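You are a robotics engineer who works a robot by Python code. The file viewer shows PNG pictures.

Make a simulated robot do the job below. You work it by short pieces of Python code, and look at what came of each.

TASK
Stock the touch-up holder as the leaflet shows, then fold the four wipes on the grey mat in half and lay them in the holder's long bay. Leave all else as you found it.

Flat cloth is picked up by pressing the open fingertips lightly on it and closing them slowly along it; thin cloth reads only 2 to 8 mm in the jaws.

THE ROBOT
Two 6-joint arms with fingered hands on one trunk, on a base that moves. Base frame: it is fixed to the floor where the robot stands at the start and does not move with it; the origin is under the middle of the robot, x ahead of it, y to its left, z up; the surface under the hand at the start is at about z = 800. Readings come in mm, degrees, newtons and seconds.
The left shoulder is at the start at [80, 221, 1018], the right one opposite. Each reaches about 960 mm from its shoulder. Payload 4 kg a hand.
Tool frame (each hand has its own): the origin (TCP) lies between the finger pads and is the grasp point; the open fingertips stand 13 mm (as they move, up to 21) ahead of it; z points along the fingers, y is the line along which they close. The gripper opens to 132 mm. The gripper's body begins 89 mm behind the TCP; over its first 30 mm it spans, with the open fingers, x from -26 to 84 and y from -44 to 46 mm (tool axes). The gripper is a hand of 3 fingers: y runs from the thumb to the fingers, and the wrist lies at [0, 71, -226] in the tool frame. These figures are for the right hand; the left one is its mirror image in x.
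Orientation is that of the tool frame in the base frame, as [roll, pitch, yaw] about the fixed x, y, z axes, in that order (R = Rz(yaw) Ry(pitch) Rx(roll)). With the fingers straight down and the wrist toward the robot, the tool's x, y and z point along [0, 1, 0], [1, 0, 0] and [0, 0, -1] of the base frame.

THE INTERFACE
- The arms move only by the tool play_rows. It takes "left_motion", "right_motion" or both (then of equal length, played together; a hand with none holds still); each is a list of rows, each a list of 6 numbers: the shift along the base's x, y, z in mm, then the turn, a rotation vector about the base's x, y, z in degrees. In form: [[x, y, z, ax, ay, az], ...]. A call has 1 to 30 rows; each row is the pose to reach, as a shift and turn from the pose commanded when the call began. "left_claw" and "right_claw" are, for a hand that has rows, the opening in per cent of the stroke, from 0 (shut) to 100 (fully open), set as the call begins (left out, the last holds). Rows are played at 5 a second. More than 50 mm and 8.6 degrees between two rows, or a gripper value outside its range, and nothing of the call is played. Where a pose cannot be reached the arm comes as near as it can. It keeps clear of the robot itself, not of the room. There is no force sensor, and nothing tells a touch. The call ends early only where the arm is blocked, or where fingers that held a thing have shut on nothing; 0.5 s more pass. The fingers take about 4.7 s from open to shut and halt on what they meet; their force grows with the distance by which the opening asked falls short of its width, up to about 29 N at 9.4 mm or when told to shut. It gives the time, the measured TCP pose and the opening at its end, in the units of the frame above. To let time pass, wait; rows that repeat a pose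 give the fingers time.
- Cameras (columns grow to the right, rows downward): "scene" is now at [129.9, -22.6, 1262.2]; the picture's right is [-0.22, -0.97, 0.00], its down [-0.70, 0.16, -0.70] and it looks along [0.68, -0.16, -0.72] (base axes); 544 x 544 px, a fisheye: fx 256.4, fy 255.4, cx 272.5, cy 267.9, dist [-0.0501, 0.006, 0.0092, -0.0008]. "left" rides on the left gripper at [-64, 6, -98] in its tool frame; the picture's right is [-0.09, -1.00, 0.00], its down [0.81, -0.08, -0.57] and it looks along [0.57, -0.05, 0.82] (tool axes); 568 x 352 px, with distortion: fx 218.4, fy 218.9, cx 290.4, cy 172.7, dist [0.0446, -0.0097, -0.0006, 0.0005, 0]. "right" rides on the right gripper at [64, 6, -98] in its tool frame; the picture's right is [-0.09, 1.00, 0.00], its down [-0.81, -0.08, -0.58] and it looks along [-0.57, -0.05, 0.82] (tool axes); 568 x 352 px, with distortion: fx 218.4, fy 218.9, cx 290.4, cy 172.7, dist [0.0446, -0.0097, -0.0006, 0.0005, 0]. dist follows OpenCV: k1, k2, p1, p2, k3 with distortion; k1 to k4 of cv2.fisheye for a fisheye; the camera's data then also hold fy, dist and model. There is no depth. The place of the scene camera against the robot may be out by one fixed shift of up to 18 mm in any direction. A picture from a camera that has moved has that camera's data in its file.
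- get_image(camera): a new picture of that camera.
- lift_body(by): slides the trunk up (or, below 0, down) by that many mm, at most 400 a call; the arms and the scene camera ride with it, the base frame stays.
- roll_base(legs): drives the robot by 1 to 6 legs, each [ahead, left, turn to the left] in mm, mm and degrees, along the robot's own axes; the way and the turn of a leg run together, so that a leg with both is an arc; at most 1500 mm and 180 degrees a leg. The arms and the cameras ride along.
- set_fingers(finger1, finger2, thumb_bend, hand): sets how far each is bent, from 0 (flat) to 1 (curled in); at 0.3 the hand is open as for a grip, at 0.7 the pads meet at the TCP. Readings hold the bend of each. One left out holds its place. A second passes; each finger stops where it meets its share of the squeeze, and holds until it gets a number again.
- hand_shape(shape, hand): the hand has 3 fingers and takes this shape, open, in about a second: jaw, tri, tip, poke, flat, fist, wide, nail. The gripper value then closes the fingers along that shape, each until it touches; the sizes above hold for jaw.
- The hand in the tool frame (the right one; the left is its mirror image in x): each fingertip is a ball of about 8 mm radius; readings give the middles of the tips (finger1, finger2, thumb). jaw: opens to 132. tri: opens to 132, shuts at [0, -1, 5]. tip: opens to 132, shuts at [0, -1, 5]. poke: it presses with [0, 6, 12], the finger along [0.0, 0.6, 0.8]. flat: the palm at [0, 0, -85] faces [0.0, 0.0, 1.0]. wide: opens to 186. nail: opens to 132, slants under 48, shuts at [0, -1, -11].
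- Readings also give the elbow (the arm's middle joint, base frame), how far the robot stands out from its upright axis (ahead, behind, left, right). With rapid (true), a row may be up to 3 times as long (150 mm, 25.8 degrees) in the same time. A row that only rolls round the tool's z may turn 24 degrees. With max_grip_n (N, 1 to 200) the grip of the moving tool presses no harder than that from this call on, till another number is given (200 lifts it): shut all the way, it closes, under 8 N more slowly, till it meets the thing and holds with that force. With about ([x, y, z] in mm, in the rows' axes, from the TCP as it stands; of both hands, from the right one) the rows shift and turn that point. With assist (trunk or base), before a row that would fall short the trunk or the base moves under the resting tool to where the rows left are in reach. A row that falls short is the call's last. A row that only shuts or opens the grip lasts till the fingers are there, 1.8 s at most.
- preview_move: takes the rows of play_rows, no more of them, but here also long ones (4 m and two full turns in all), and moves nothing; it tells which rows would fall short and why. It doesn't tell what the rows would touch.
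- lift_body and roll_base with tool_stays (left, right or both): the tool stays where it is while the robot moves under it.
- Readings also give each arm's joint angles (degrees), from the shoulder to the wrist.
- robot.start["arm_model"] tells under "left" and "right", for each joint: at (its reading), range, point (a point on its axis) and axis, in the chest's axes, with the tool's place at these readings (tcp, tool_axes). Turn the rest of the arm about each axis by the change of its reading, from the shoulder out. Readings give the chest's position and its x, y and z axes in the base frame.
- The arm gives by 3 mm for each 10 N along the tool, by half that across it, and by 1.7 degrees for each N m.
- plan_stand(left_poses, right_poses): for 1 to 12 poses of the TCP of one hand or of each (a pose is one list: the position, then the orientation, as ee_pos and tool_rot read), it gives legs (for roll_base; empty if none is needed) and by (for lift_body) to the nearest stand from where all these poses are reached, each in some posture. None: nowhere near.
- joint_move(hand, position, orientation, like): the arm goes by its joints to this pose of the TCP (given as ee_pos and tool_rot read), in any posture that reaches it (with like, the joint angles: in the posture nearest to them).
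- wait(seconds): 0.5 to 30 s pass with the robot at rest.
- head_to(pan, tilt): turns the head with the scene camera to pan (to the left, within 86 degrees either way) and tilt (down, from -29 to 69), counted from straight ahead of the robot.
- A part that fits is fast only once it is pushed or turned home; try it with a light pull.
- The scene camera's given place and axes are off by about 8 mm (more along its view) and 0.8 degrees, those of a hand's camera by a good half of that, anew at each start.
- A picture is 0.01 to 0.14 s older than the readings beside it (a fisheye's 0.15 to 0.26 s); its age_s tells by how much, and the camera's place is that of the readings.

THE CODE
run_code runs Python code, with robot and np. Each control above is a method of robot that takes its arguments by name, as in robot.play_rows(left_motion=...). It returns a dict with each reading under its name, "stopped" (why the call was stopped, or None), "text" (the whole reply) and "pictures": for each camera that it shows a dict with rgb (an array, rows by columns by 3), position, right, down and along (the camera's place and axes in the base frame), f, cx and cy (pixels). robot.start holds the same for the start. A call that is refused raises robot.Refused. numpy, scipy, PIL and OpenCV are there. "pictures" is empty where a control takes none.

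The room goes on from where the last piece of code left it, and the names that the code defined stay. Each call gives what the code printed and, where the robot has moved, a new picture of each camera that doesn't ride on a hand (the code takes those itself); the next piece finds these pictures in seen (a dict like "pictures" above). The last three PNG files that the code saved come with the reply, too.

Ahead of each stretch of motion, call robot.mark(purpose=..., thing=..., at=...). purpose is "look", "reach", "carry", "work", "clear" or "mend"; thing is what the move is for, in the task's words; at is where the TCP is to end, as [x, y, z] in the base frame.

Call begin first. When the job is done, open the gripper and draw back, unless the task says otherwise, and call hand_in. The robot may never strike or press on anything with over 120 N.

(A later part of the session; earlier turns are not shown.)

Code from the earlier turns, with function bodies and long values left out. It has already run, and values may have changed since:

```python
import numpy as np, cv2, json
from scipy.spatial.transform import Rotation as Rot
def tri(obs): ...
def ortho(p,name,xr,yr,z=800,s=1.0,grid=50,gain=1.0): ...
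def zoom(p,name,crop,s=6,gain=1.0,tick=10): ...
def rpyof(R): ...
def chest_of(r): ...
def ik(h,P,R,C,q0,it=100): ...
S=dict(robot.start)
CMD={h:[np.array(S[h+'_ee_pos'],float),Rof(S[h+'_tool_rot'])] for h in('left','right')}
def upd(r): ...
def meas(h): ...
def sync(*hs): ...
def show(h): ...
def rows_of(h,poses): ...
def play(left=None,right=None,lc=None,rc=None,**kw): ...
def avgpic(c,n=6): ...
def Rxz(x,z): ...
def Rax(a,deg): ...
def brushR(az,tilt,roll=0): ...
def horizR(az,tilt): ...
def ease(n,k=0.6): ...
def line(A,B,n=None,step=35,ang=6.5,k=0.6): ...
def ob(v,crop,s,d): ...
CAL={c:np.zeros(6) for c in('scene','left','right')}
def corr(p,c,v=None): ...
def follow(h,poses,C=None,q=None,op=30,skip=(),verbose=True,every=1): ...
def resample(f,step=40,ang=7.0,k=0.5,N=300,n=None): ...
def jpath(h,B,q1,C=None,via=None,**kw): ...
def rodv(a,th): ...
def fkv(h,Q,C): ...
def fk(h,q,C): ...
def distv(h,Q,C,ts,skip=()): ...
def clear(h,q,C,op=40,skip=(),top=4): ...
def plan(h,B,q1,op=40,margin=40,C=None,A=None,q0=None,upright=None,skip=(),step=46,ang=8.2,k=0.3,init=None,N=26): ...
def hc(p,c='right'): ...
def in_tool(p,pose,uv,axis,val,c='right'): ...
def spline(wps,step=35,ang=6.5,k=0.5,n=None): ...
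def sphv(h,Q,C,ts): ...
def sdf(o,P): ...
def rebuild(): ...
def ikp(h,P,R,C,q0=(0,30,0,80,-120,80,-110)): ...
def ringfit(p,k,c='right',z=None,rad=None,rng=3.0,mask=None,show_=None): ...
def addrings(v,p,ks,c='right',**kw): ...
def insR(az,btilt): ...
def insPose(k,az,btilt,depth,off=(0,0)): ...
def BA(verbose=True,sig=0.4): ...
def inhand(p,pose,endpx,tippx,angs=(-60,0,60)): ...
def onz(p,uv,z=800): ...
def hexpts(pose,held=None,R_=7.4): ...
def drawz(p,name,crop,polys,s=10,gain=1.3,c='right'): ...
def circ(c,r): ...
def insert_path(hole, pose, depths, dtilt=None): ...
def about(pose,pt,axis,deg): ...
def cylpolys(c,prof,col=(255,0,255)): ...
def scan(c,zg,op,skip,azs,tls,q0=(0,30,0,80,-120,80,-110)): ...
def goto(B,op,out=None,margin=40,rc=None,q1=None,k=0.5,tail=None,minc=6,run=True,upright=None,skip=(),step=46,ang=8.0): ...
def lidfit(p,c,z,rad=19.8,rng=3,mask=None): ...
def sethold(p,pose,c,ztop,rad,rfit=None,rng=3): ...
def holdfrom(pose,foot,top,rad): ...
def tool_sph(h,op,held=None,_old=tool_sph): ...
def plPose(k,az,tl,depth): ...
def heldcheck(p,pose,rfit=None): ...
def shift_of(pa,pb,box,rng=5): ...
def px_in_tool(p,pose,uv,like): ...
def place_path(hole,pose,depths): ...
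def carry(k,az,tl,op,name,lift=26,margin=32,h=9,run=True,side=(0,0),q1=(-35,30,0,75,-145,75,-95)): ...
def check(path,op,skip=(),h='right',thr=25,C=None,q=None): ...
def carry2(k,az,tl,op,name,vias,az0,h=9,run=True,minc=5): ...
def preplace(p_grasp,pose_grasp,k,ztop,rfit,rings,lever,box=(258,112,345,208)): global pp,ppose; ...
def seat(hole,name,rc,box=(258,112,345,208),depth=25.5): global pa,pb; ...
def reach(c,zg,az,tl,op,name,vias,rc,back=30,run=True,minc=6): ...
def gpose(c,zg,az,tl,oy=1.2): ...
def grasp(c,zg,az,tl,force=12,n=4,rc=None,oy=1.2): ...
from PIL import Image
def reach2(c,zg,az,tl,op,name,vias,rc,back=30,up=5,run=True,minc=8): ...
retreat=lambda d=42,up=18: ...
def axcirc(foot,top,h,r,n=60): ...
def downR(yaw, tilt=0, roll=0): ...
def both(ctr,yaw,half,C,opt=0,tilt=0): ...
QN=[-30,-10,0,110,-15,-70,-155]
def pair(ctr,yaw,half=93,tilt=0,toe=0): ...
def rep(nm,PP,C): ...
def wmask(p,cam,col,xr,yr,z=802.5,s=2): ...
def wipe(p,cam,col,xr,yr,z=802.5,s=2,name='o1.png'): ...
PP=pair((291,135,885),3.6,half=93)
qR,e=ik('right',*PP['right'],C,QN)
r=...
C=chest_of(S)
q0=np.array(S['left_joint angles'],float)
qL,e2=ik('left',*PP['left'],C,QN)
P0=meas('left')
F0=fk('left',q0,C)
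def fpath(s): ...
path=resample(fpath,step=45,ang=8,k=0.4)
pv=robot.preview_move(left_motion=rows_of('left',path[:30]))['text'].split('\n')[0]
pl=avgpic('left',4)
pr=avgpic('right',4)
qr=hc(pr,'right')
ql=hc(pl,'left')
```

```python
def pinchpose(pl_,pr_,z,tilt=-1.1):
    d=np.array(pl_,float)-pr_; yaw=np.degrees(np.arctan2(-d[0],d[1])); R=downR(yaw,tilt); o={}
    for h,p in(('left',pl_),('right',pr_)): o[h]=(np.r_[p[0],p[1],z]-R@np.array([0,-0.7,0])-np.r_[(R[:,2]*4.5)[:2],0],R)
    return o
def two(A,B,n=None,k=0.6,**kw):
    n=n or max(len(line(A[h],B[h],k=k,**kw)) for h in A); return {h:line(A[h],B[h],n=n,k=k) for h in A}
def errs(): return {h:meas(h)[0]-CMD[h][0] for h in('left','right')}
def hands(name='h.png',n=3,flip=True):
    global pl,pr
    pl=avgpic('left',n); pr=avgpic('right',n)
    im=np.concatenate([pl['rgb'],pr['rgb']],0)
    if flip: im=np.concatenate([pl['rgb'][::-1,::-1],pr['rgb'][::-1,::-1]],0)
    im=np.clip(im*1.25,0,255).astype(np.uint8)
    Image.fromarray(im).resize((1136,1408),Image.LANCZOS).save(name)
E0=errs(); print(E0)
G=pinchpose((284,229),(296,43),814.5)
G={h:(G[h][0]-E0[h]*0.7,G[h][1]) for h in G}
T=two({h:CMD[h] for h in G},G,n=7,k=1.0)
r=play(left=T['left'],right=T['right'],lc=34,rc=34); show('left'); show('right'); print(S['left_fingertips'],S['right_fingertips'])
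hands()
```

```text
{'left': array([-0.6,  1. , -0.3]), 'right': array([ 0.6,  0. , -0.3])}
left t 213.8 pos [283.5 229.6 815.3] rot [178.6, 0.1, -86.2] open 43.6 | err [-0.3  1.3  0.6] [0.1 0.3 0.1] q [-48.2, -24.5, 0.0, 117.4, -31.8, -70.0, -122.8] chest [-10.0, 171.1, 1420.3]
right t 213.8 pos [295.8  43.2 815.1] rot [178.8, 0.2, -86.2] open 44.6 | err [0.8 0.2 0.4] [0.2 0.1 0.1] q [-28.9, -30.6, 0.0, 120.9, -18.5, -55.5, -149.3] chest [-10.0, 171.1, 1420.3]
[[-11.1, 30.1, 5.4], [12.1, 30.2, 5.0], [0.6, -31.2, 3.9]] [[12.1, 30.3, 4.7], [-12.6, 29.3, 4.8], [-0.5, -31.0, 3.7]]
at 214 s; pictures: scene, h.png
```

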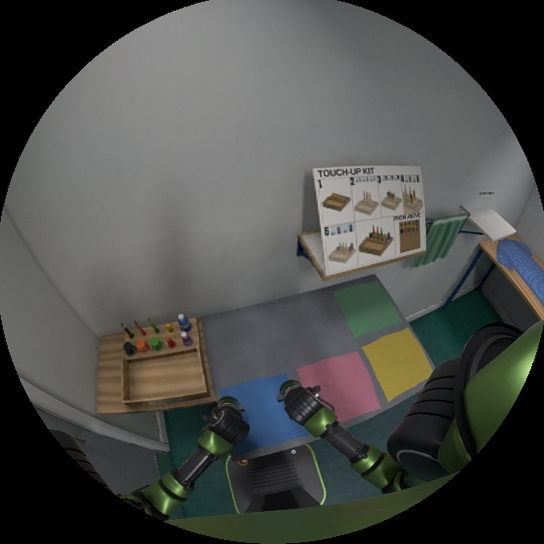

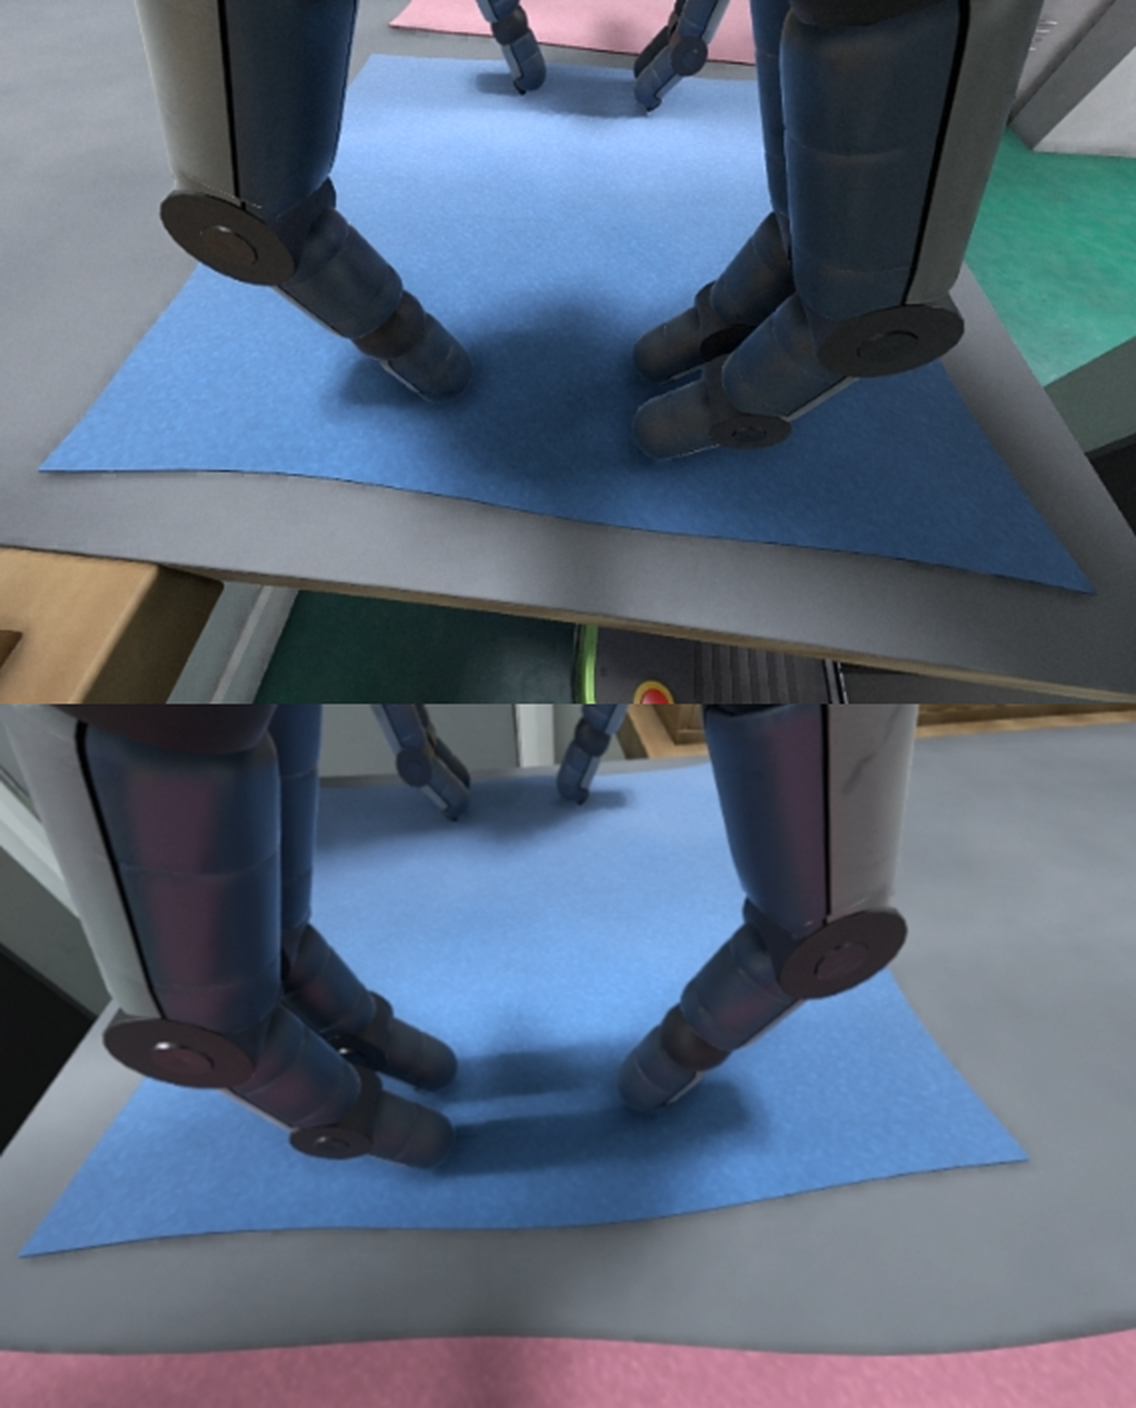

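```python
robot.mark(purpose='work',thing='blue wipe',at=[296.,43.,813.])
G={h:(CMD[h][0]-[0,0,2.2],CMD[h][1]) for h in G}
r=play(left=[G['left']],right=[G['right']]); show('left'); show('right'); print(S['left_fingertips'],S['right_fingertips'])
E=errs()
if min(E['left'][2],E['right'][2])>1.2:
    r=play(left=[G['left']],right=[G['right']],lc=0,rc=0,max_grip_n=200); show('left'); show('right'); print(S['left_fingertips'],S['right_fingertips'],S['left_bend'],S['right_bend'])
hands()
```

```text
left t 214.6 pos [283.6 229.7 814.7] rot [179.0, 0.0, -86.2] open 44.3 | err [-0.2  1.4  2.2] [ 0.  -0.1  0.1] q [-48.3, -24.7, 0.0, 117.2, -32.2, -69.6, -122.3] chest [-10.8, 171.1, 1420.5]
right t 214.6 pos [295.4  43.3 814.3] rot [179.2, 0.2, -86.2] open 45.4 | err [0.4 0.3 1.8] [ 0.2 -0.3  0.1] q [-29.2, -30.8, 0.0, 120.8, -18.9, -55.0, -148.8] chest [-10.8, 171.1, 1420.5]
[[-11.1, 30.1, 5.4], [12.1, 30.2, 5.0], [0.6, -31.2, 3.9]] [[12.1, 30.3, 4.7], [-12.6, 29.3, 4.8], [-0.5, -31.0, 3.7]]
left t 217.7 pos [283.3 228.1 814.4] rot [178.9, -0.2, -86.4] open 6.5 | err [-0.5 -0.2  1.9] [-0.2 -0.  -0.1] q [-48.4, -24.5, 0.0, 117.1, -31.9, -69.5, -122.4] chest [-11.0, 171.3, 1420.3]
right t 217.7 pos [295.2  43.8 814.2] rot [179.0, 0.5, -86.2] open 4.3 | err [0.2 0.8 1.7] [ 0.5 -0.1  0.1] q [-28.8, -30.7, 0.0, 120.8, -18.2, -55.0, -149.3] chest [-11.0, 171.3, 1420.3]
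[[-11.7, -7.0, 0.9], [12.1, -9.0, 0.8], [0.0, -16.5, -0.6]] [[12.0, 7.8, 2.1], [-12.3, 2.4, 5.2], [0.5, -7.3, 1.5]] [0.76, 0.77, 0.62] [0.71, 0.72, 0.69]
at 218 s; pictures: scene, h.png
```

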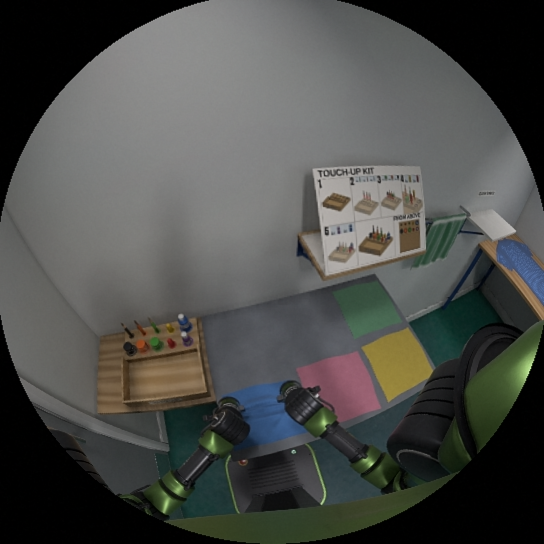

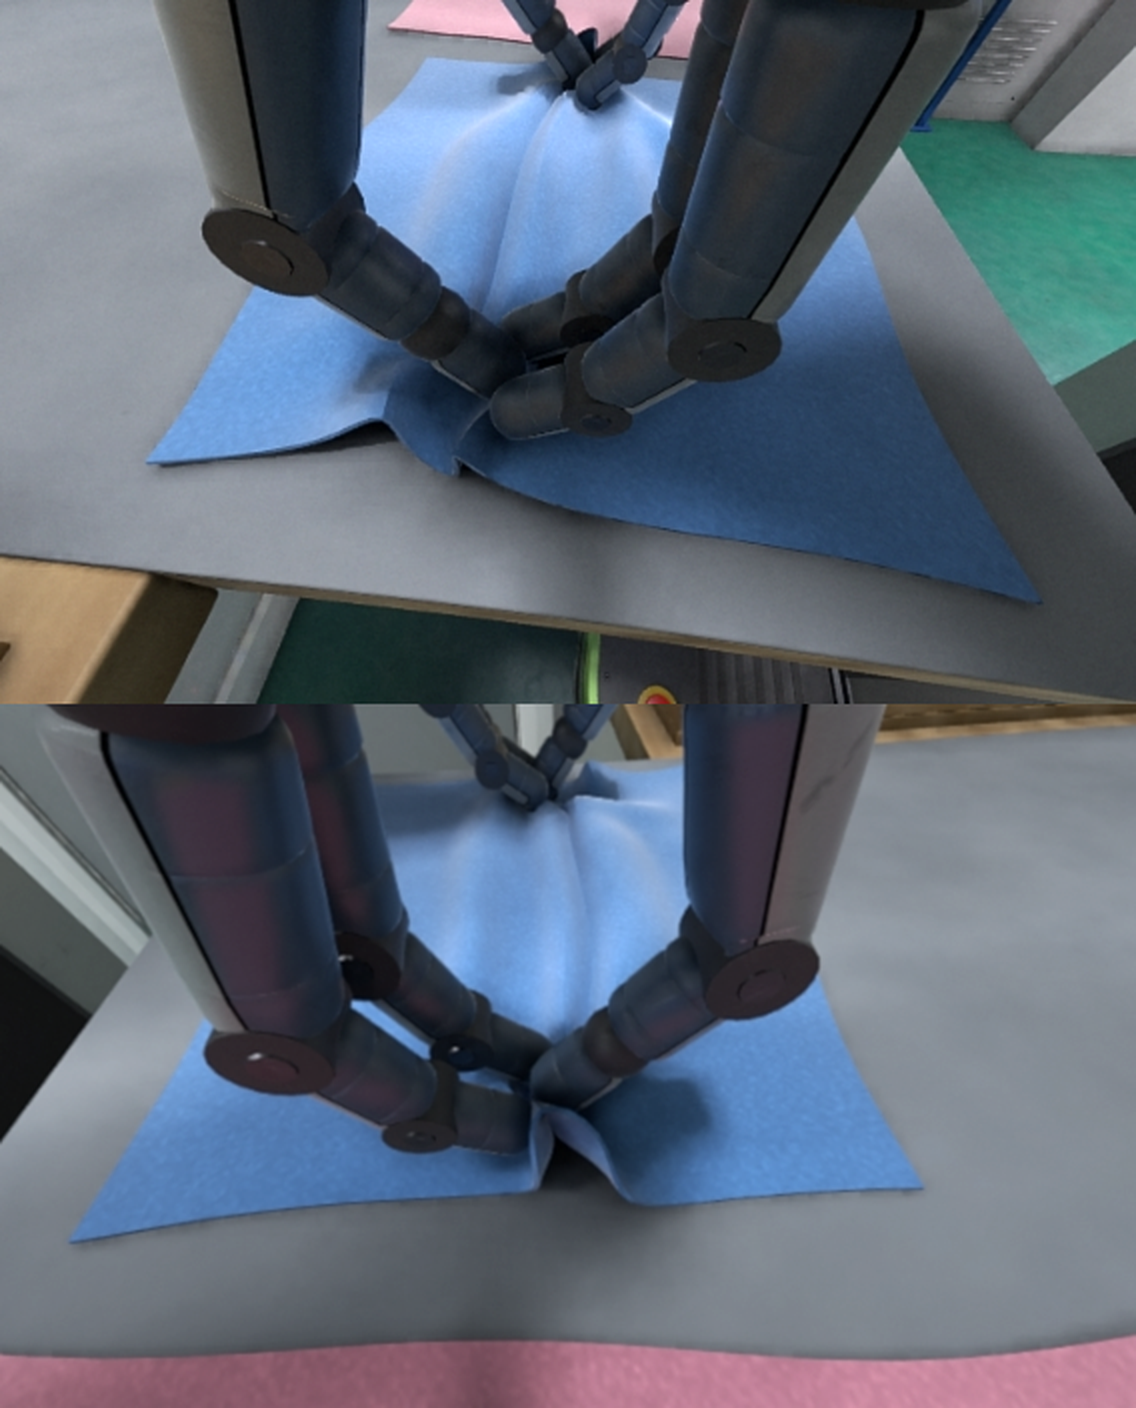

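```python
def uvf(x,y,which):  # from the flipped 2x mosaic to camera pixels
    if which=='right': y-=704
    return (567-(x-0.5)/2,351-(y-0.5)/2)
qr=hc(pr,'right'); ql=hc(pl,'left')
print('L FL',onz(ql,uvf(147,463,'left'),802.3),'L NL',onz(ql,uvf(1041,602,'left'),802.3))
print('R NR',onz(qr,uvf(70,1242,'right'),802.3),'R FR',onz(qr,uvf(924,1188,'right'),802.3))
for h in('left','right'):
    p,R=meas(h); print(h,np.round(p+np.array(S[h+'_fingertips'])@R.T,1))
ps=avgpic('scene',4); ortho(hc(ps,'scene'),'o1.png',(130,450),(-20,290),z=802.3,s=2.5,grid=25,gain=1.5)
zoom(pl,'z1.png',(260,90,420,220),7,2.2,10)
```

```text
L FL [[381.8 264.3 802.3]] L NL [[170.7 261.1 802.3]]
R NR [[183.7  10.3 802.3]] R FR [[391.3  16.2 802.3]]
left [[289.5 240.2 813.3]
 [293.  216.6 813.5]
 [299.8 229.1 814.7]]
right [[288.2  31.3 812.1]
 [291.9  56.  809.2]
 [302.5  43.8 812.6]]
at 218 s; pictures: o1.png, z1.png
```

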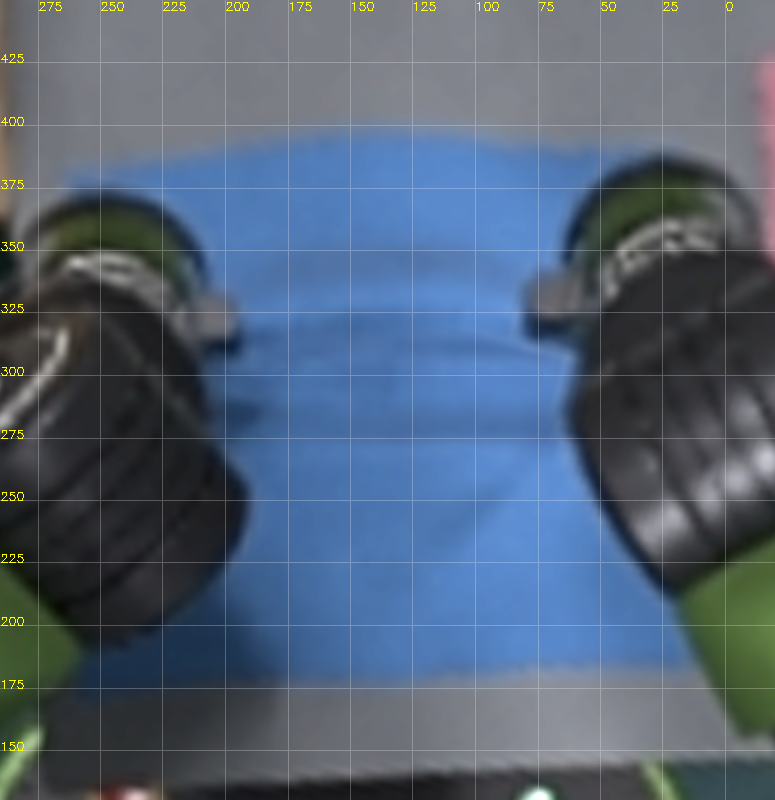

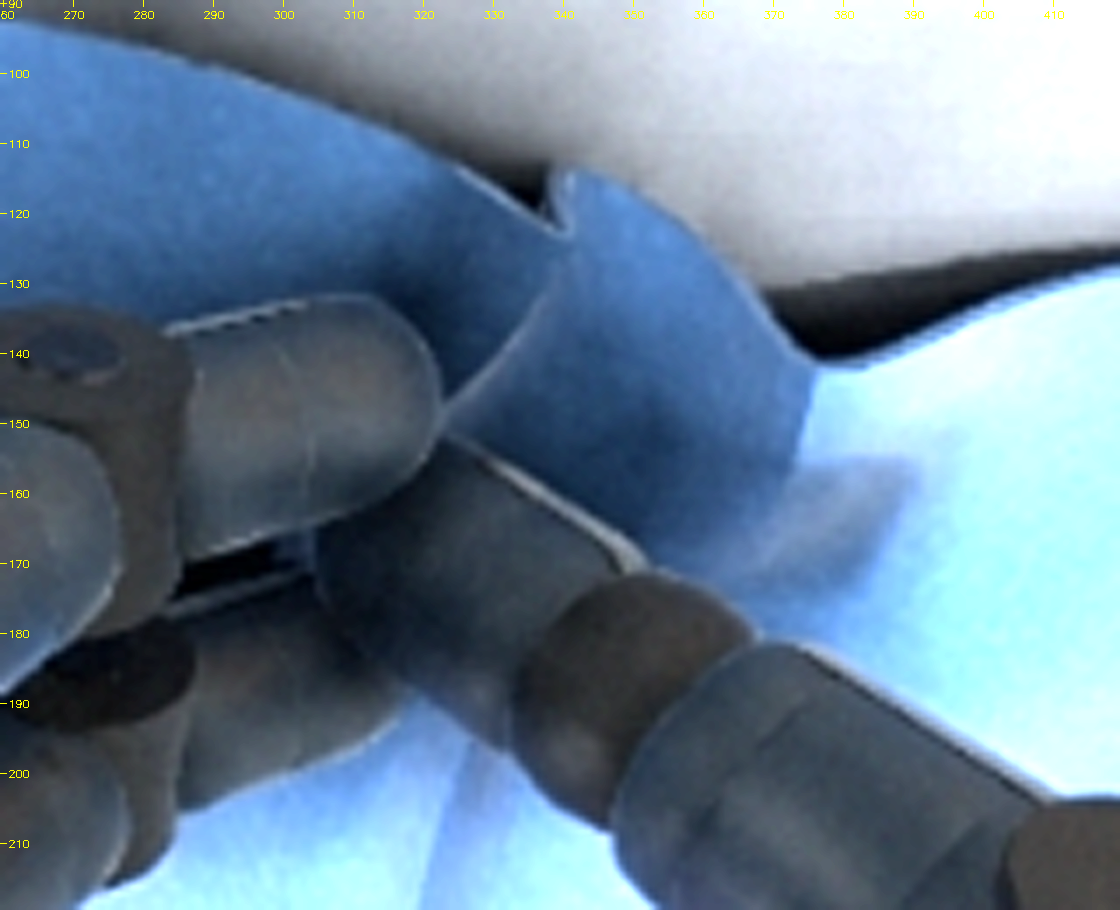

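```python
A={h:CMD[h] for h in('left','right')}
def shifted(A,d): return {h:(A[h][0]+np.array(d,float),A[h][1]) for h in A}
def twospline(ways,step=40,ang=7,k=0.6,n=None):
    n=n or max(len(spline([w[h] for w in ways],step=step,ang=ang,k=k)) for h in ways[0])
    return {h:spline([w[h] for w in ways],step=step,ang=ang,k=k,n=n) for h in ways[0]}
def check2(T,op=10,skip=('tips',)):
    m=[check(T[h],op,skip,h=h) for h in T]
    pv=robot.preview_move(left_motion=rows_of('left',T['left'][:30]),right_motion=rows_of('right',T['right'][:30]))['text']; ok=pv.count('every row')>=1 and 'short' not in pv; print(pv[:200] if not ok else 'preview ok'); return ok and max(x[1] for x in m)<1.5
UP={'left':(np.array([392.,229,1000]),downR(3,0)),'right':(np.array([404.,43,1000]),downR(2,0))}
T=twospline([A,shifted(A,(2,0,50)),shifted(A,(22,0,125)),UP],step=28,k=0.9)
print(np.round([p for p,R in T['left']]))
robot.mark(purpose='work',thing='blue wipe',at=[404.,43.,1000.])
if check2(T): r=play(left=T['left'],right=T['right'])
show('left'); show('right'); print(S['left_fingertips'],S['right_fingertips'])
hands(); ps=avgpic('scene',4); zoom(ps,'z1.png',(170,300,370,460),6,1.5,10)
```

```text
[[ 284.  228.  817.]
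 [ 284.  228.  828.]
 [ 285.  228.  845.]
 [ 286.  228.  866.]
 [ 289.  228.  890.]
 [ 296.  228.  916.]
 [ 308.  228.  940.]
 [ 326.  228.  960.]
 [ 345.  229.  975.]
 [ 363.  229.  985.]
 [ 378.  229.  993.]
 [ 388.  229.  998.]
 [ 392.  229. 1000.]]
left 13 rows; near: [] qmin [ -48.  -24.  117.  -32.  -94. -152.] qmax [ -33.   -4.  135.  -22.  -70. -123.] ikerr 0.0
right 13 rows; near: [] qmin [ -29.  -31.  121.  -19.  -89. -167.] qmax [ -19.   -7.  139.  -11.  -56. -149.] ikerr 0.0
preview ok
STOPPED: stopped in row 7 (left hand): the held thing left the tool; the commanded pose is now the measured one
t: 219.6
left_ee_pos: [300.3, 229.3, 924.8]
left_tool_rot: [178.6, 0.0, -86.3]
left_opening: 0.0
left_shape: jaw
left_bend: [0.71, 0.71, 0.7]
left_fingertips: [[-11.3, 4.7, 5.0], [12.6, 3.9, 5.3], [-0.7, -8.3, 4.3]]
left_joint angles: [-45.2, -20.7, 0.0, 133.3, -28.3, -85.5, -135.5]
left_elbow: [2.0, 461.0, 1056.0]
right_ee_pos: [312.7, 42.8, 924.5]
right_tool_rot: [178.8, 0.3, -86.3]
right_opening: 1.8
right_shape: jaw
right_bend: [0.71, 0.75, 0.78]
right_fingertips: [[12.0, 7.8, 2.1], [-12.4, -4.5, 2.6], [0.3, -3.2, 0.4]]
right_joint angles: [-26.6, -26.9, 0.0, 137.2, -14.3, -74.1, -158.0]
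r
left t 219.6 pos [300.3 229.3 924.8] rot [178.6, 0.0, -86.3] open 0.0 | err [0. 0. 0.] [0. 0. 0.] q [-45.2, -20.7, 0.0, 133.3, -28.3, -85.5, -135.5] chest [-9.1, 171.0, 1420.3]
right t 219.6 pos [312.7  42.8 924.5] rot [178.8, 0.3, -86.3] open 1.8 | err [0. 0. 0.] [0. 0. 0.] q [-26.6, -26.9, 0.0, 137.2, -14.3, -74.1, -158.0] chest [-9.1, 171.0, 1420.3]
[[-11.3, 4.7, 5.0], [12.6, 3.9, 5.3], [-0.7, -8.3, 4.3]] [[12.0, 7.8, 2.1], [-12.4, -4.5, 2.6], [0.3, -3.2, 0.4]]
at 221 s; pictures: scene, h.png, z1.png
```

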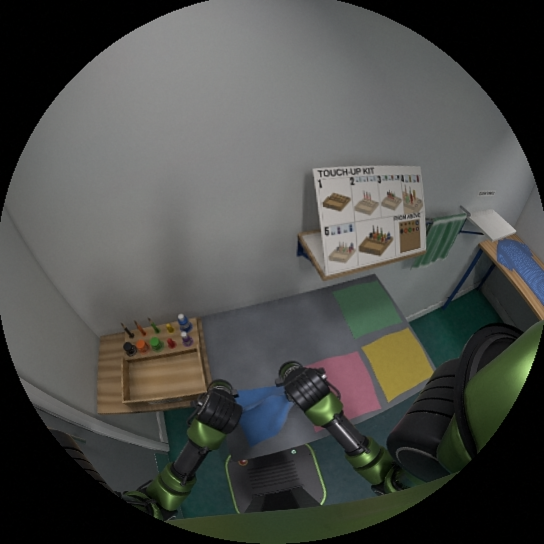

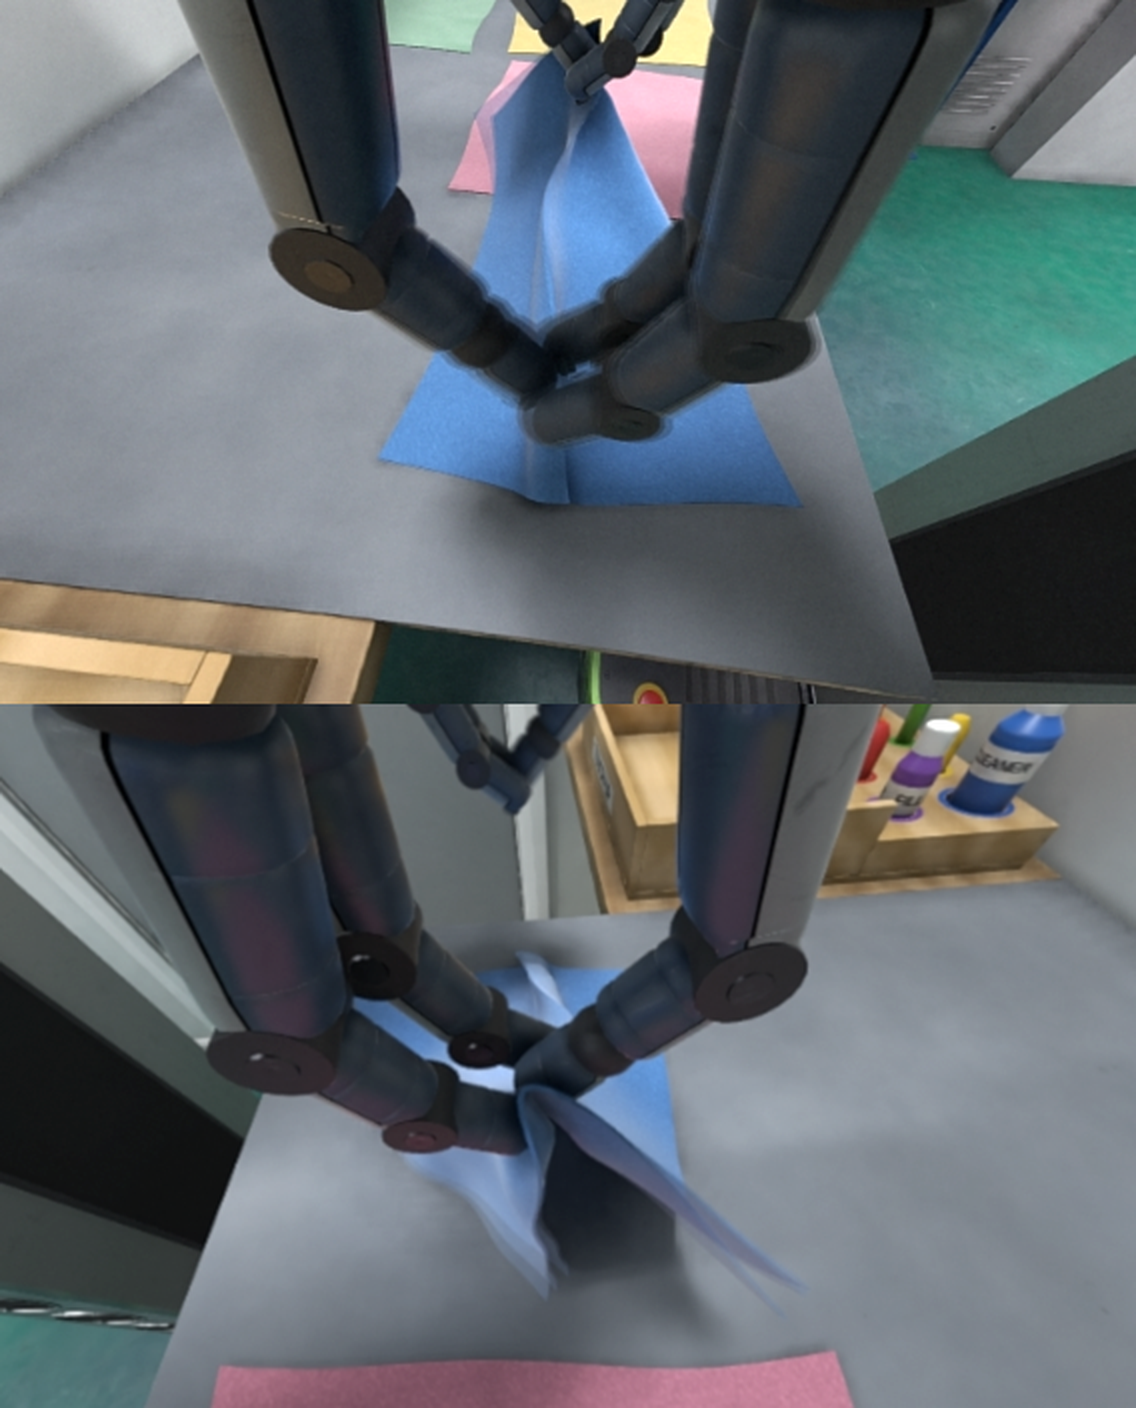

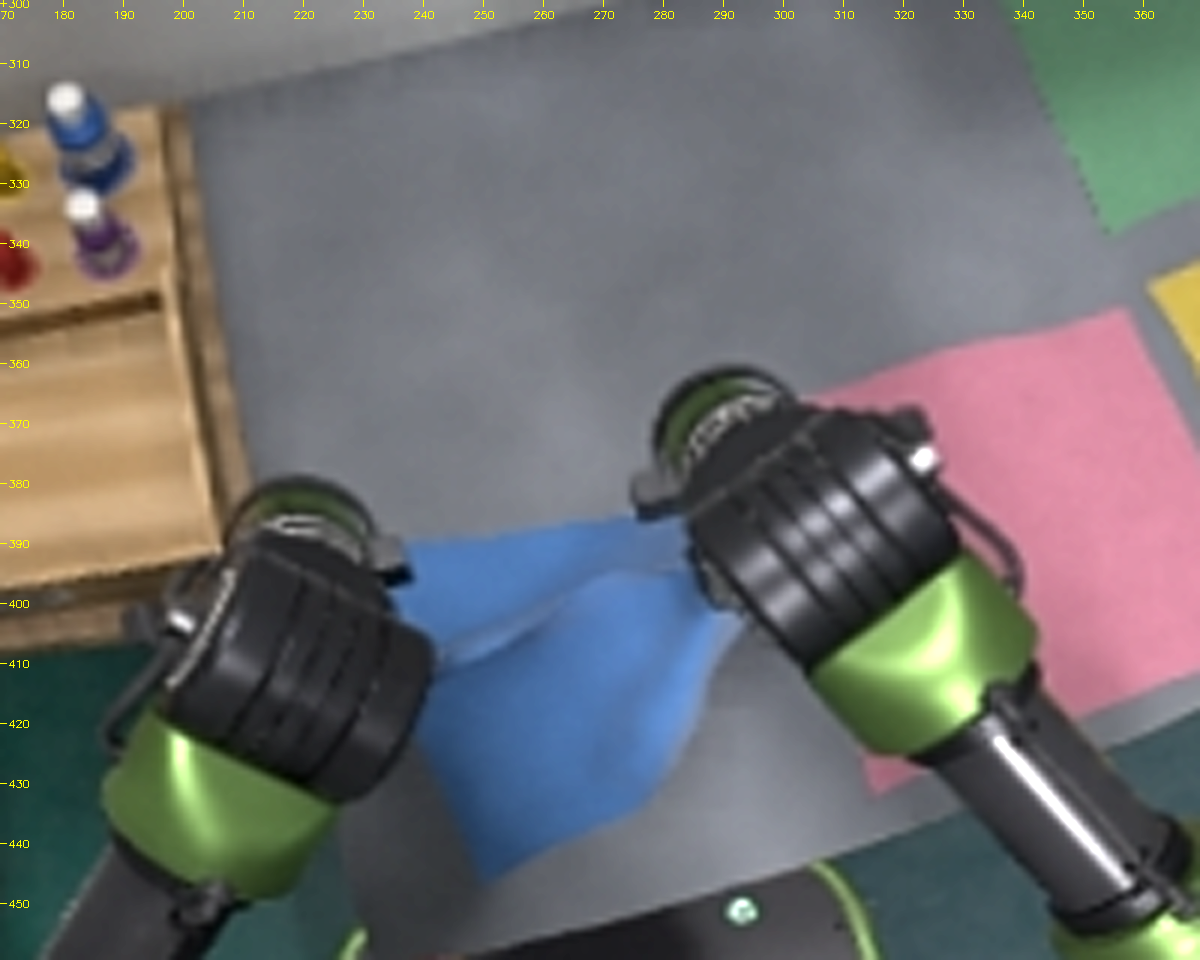

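```python
hands(n=4); ps=avgpic('scene',4)
ql=hc(pl,'left'); qr=hc(pr,'right')
ortho(ql,'o1.png',(130,450),(-20,290),z=802.3,s=2.5,grid=25,gain=1.3); ortho(hc(ps,'scene'),'o2.png',(130,450),(-20,290),z=802.3,s=2.5,grid=25,gain=1.5)
```

```text
at 221 s; pictures: h.png, o1.png, o2.png
```

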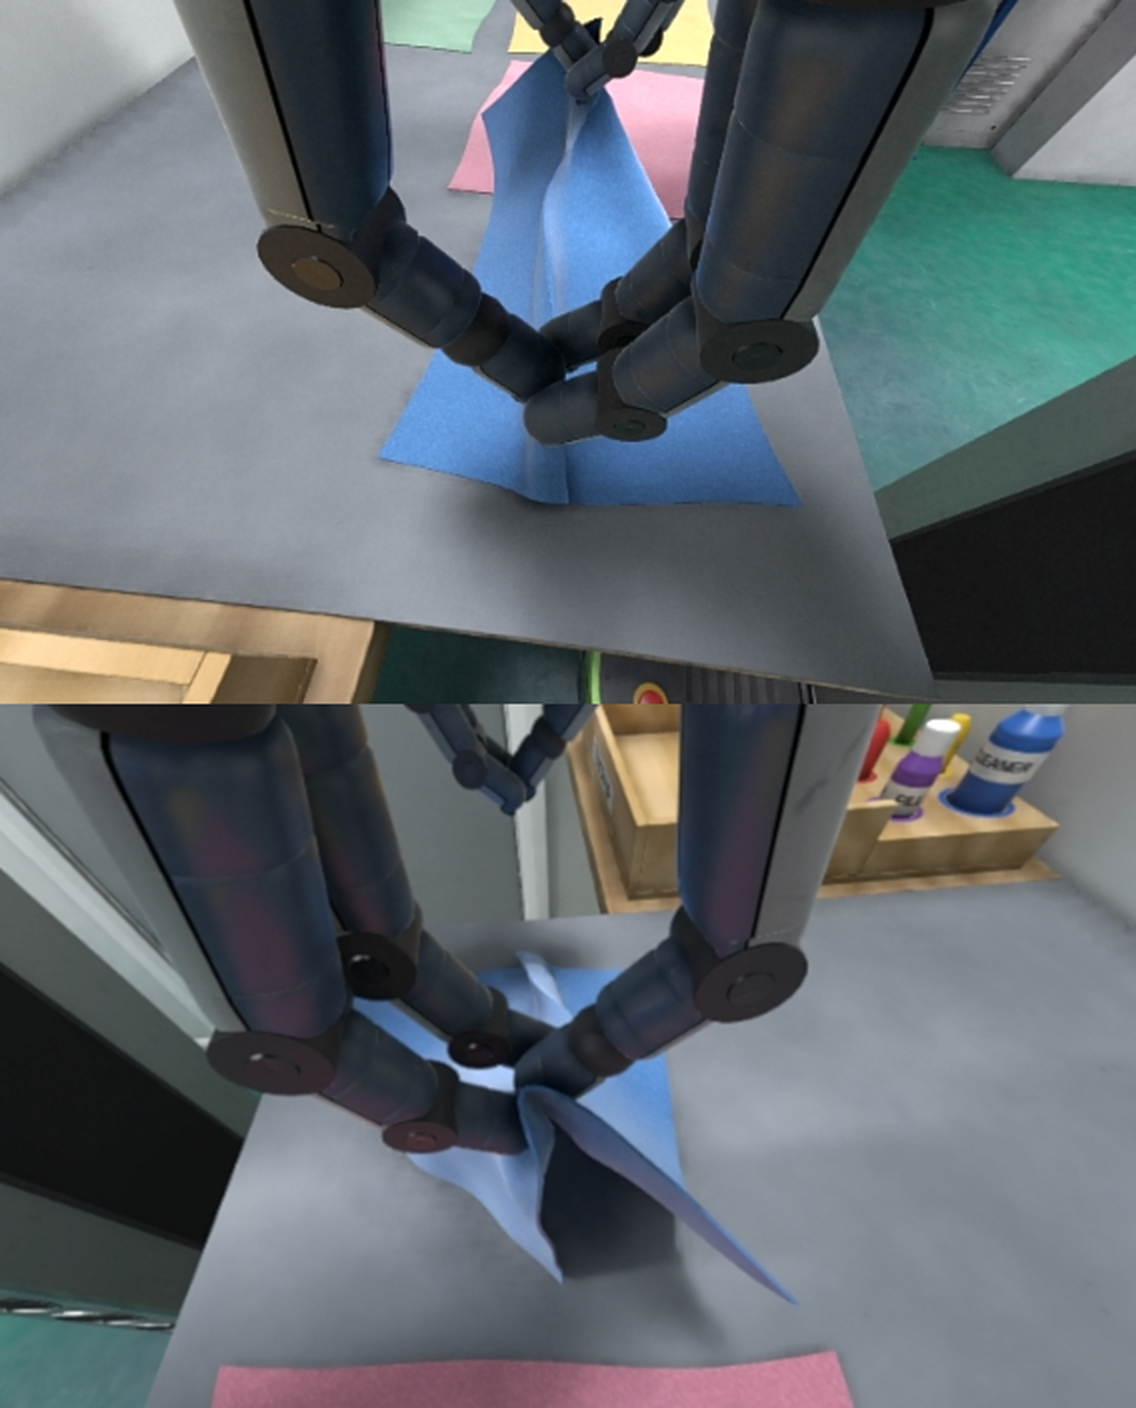

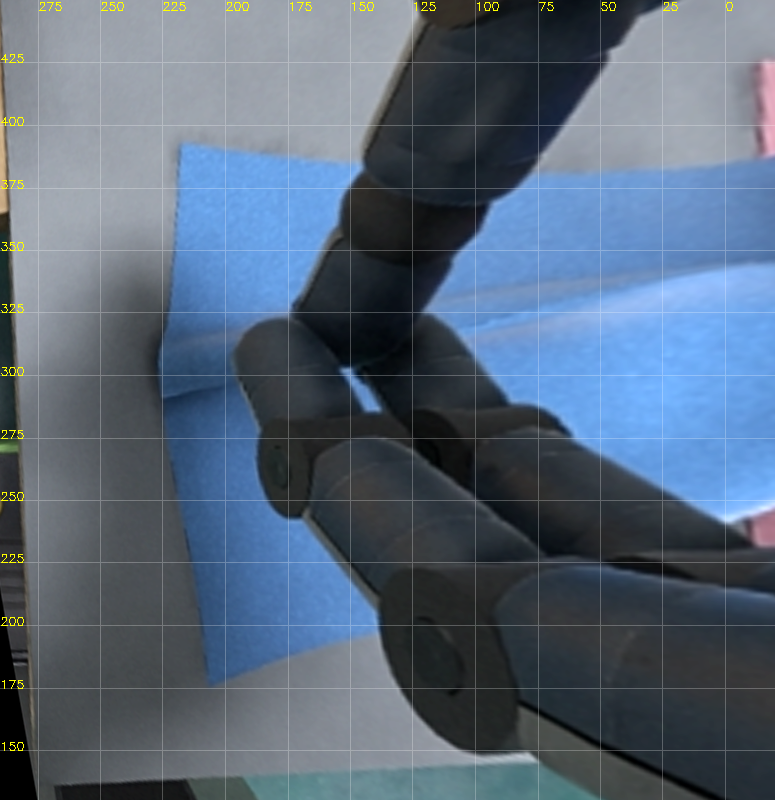

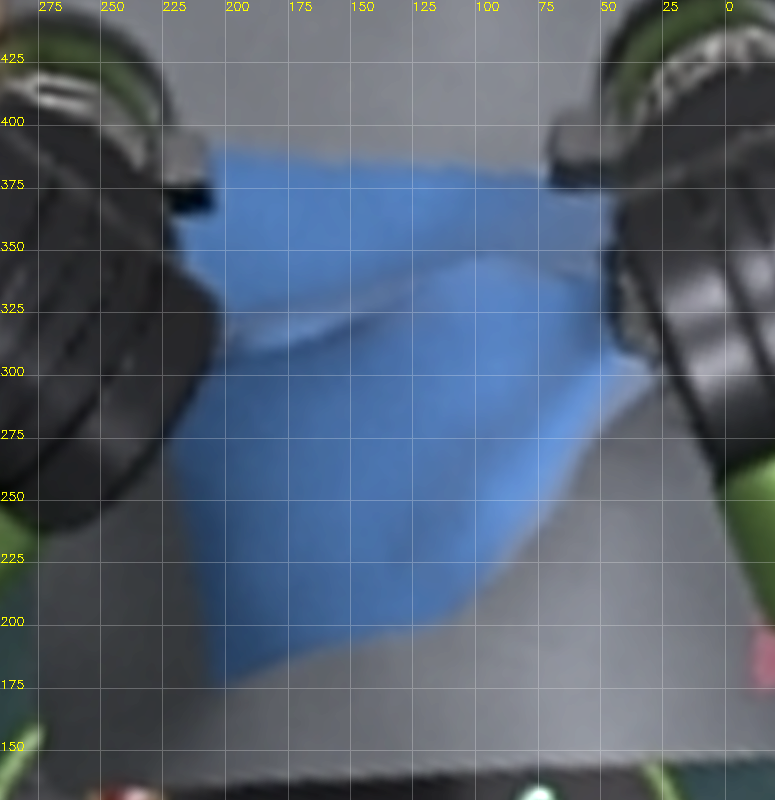

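```python
zoom(pl,'z1.png',(240,260,350,352),10,1.8,10); zoom(pr,'z2.png',(150,40,380,200),5,1.8,10)
```

```text
at 221 s; pictures: z1.png, z2.png
```

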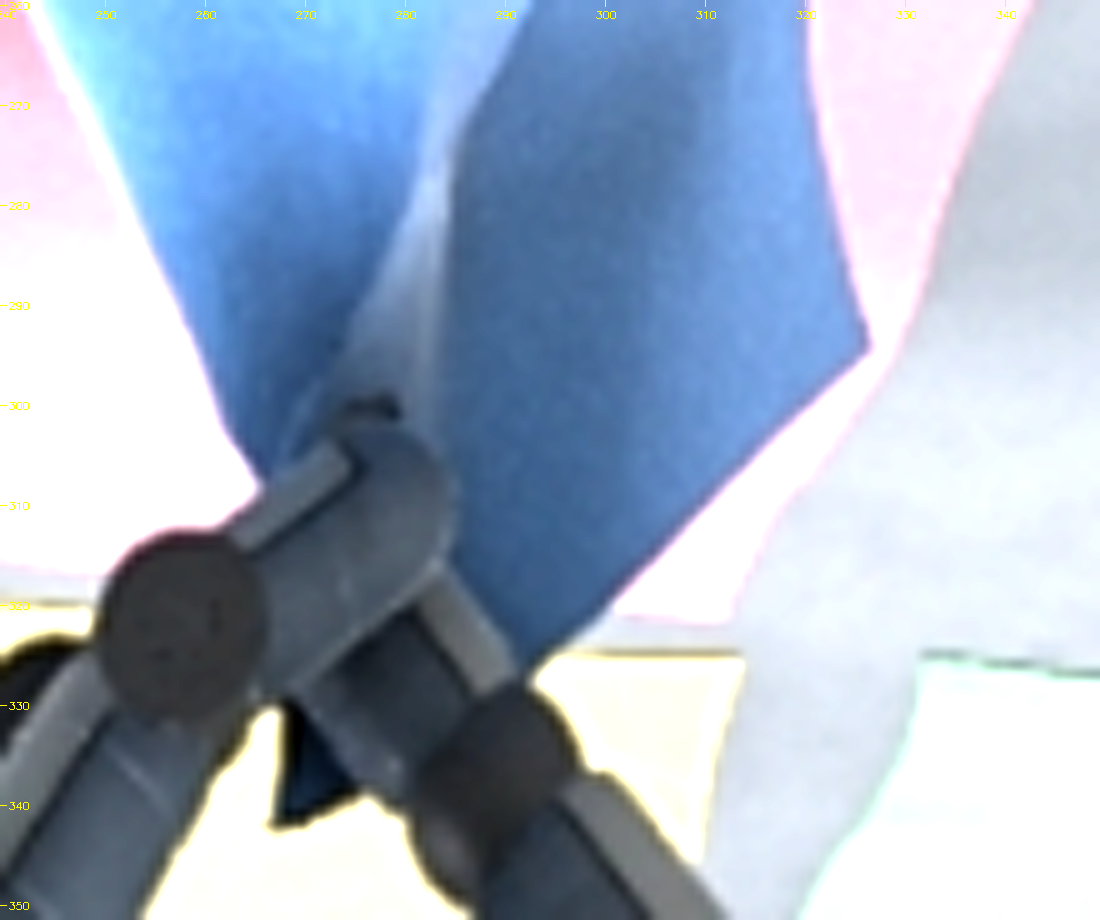

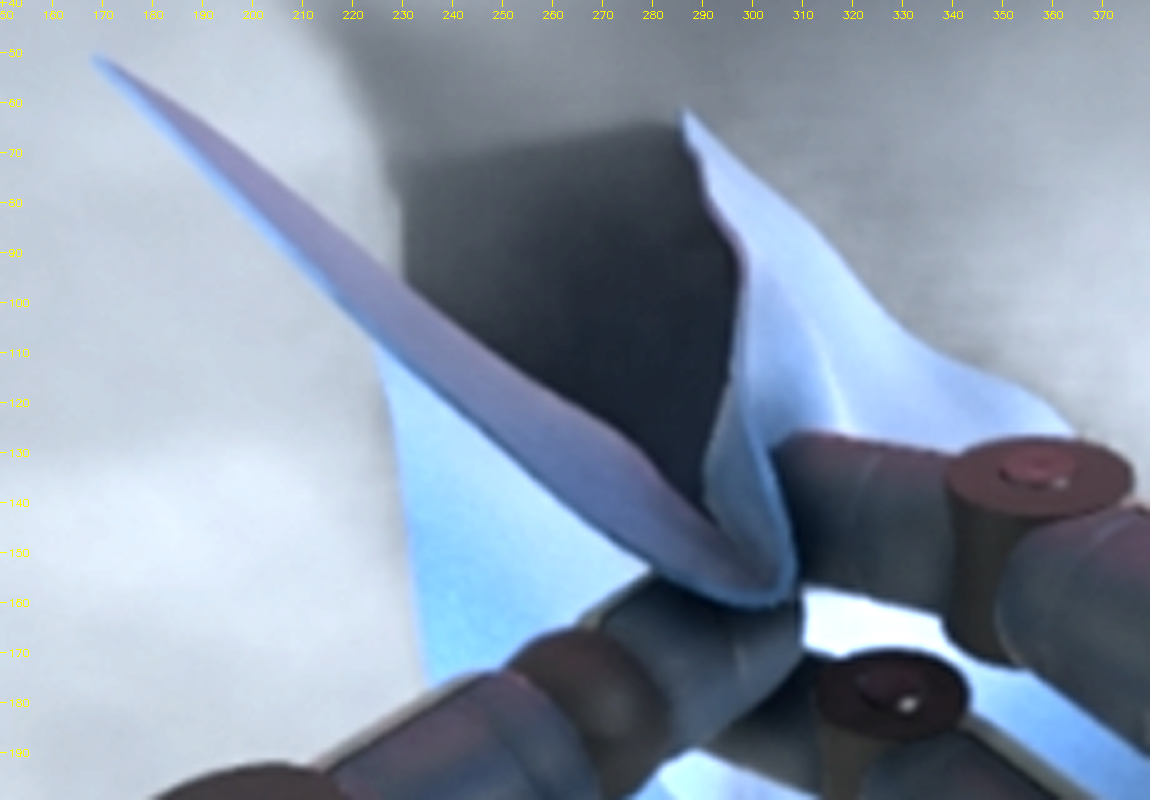

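```python
Xc=tri([(ql,(326.3,294.3)),(qr,(167.8,50.5))]); Xa=tri([(ql,(267,342)),(qr,(305,160))]); print(Xc,Xa,np.linalg.norm(Xc[0]-Xa[0]))
p,R=meas('right'); print(np.round(p+np.array(S['right_fingertips'])@R.T,1))
for z in (850,830,815,805): print(z,onz(qr,(286.5,61),z))
```

```text
(array([387.2,  -5.3, 869.8]), [[0.7, 0.4], [1.9, -0.3]]) (array([309.7,  31.3, 939.4]), [[0.7, 0.0], [1.5, -0.1]]) 110.4081971594501
[[305.6  30.3 922.5]
 [316.3  55.5 921.9]
 [315.9  42.7 924. ]]
850 [[317.   5. 850.]]
830 [[317.    8.1 830. ]]
815 [[316.9  10.4 815. ]]
805 [[316.9  12.  805. ]]
at 221 s; pictures: none, as the robot has not moved
```

```python
robot.mark(purpose='mend',thing='blue wipe',at=[300.,18.,817.])
A=CMD['right']; B=(np.array([243.,40,922]),downR(3.6,-20))
path=line(A,B,n=6,k=0.8); m,bad=check(path,5); print(robot.preview_move(right_motion=rows_of('right',path))['text'][:80])
if bad<1: r=play(right=path)
show('right'); 
ps=avgpic('scene',4); hands(n=2); zoom(ps,'z1.png',(170,330,370,480),6,1.5,10)
```

```text
right 6 rows; near: [] qmin [ -26.  -27.  137.  -14.  -93. -159.] qmax [ -26.  -25.  138.   -8.  -76. -158.] ikerr 0.0
every row is in reach
right fingertips at the last pose, as now bent (base frame
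right t 224.2 pos [242.1  40.7 922.3] rot [159.8, 0.0, -86.2] open 1.8 | err [-0.9  0.7  0.3] [-0.   0.2  0.2] q [-26.7, -25.1, 0.0, 137.3, -7.5, -93.7, -159.1] chest [-9.8, 171.0, 1420.3]
at 224 s; pictures: scene, h.png, z1.png
```

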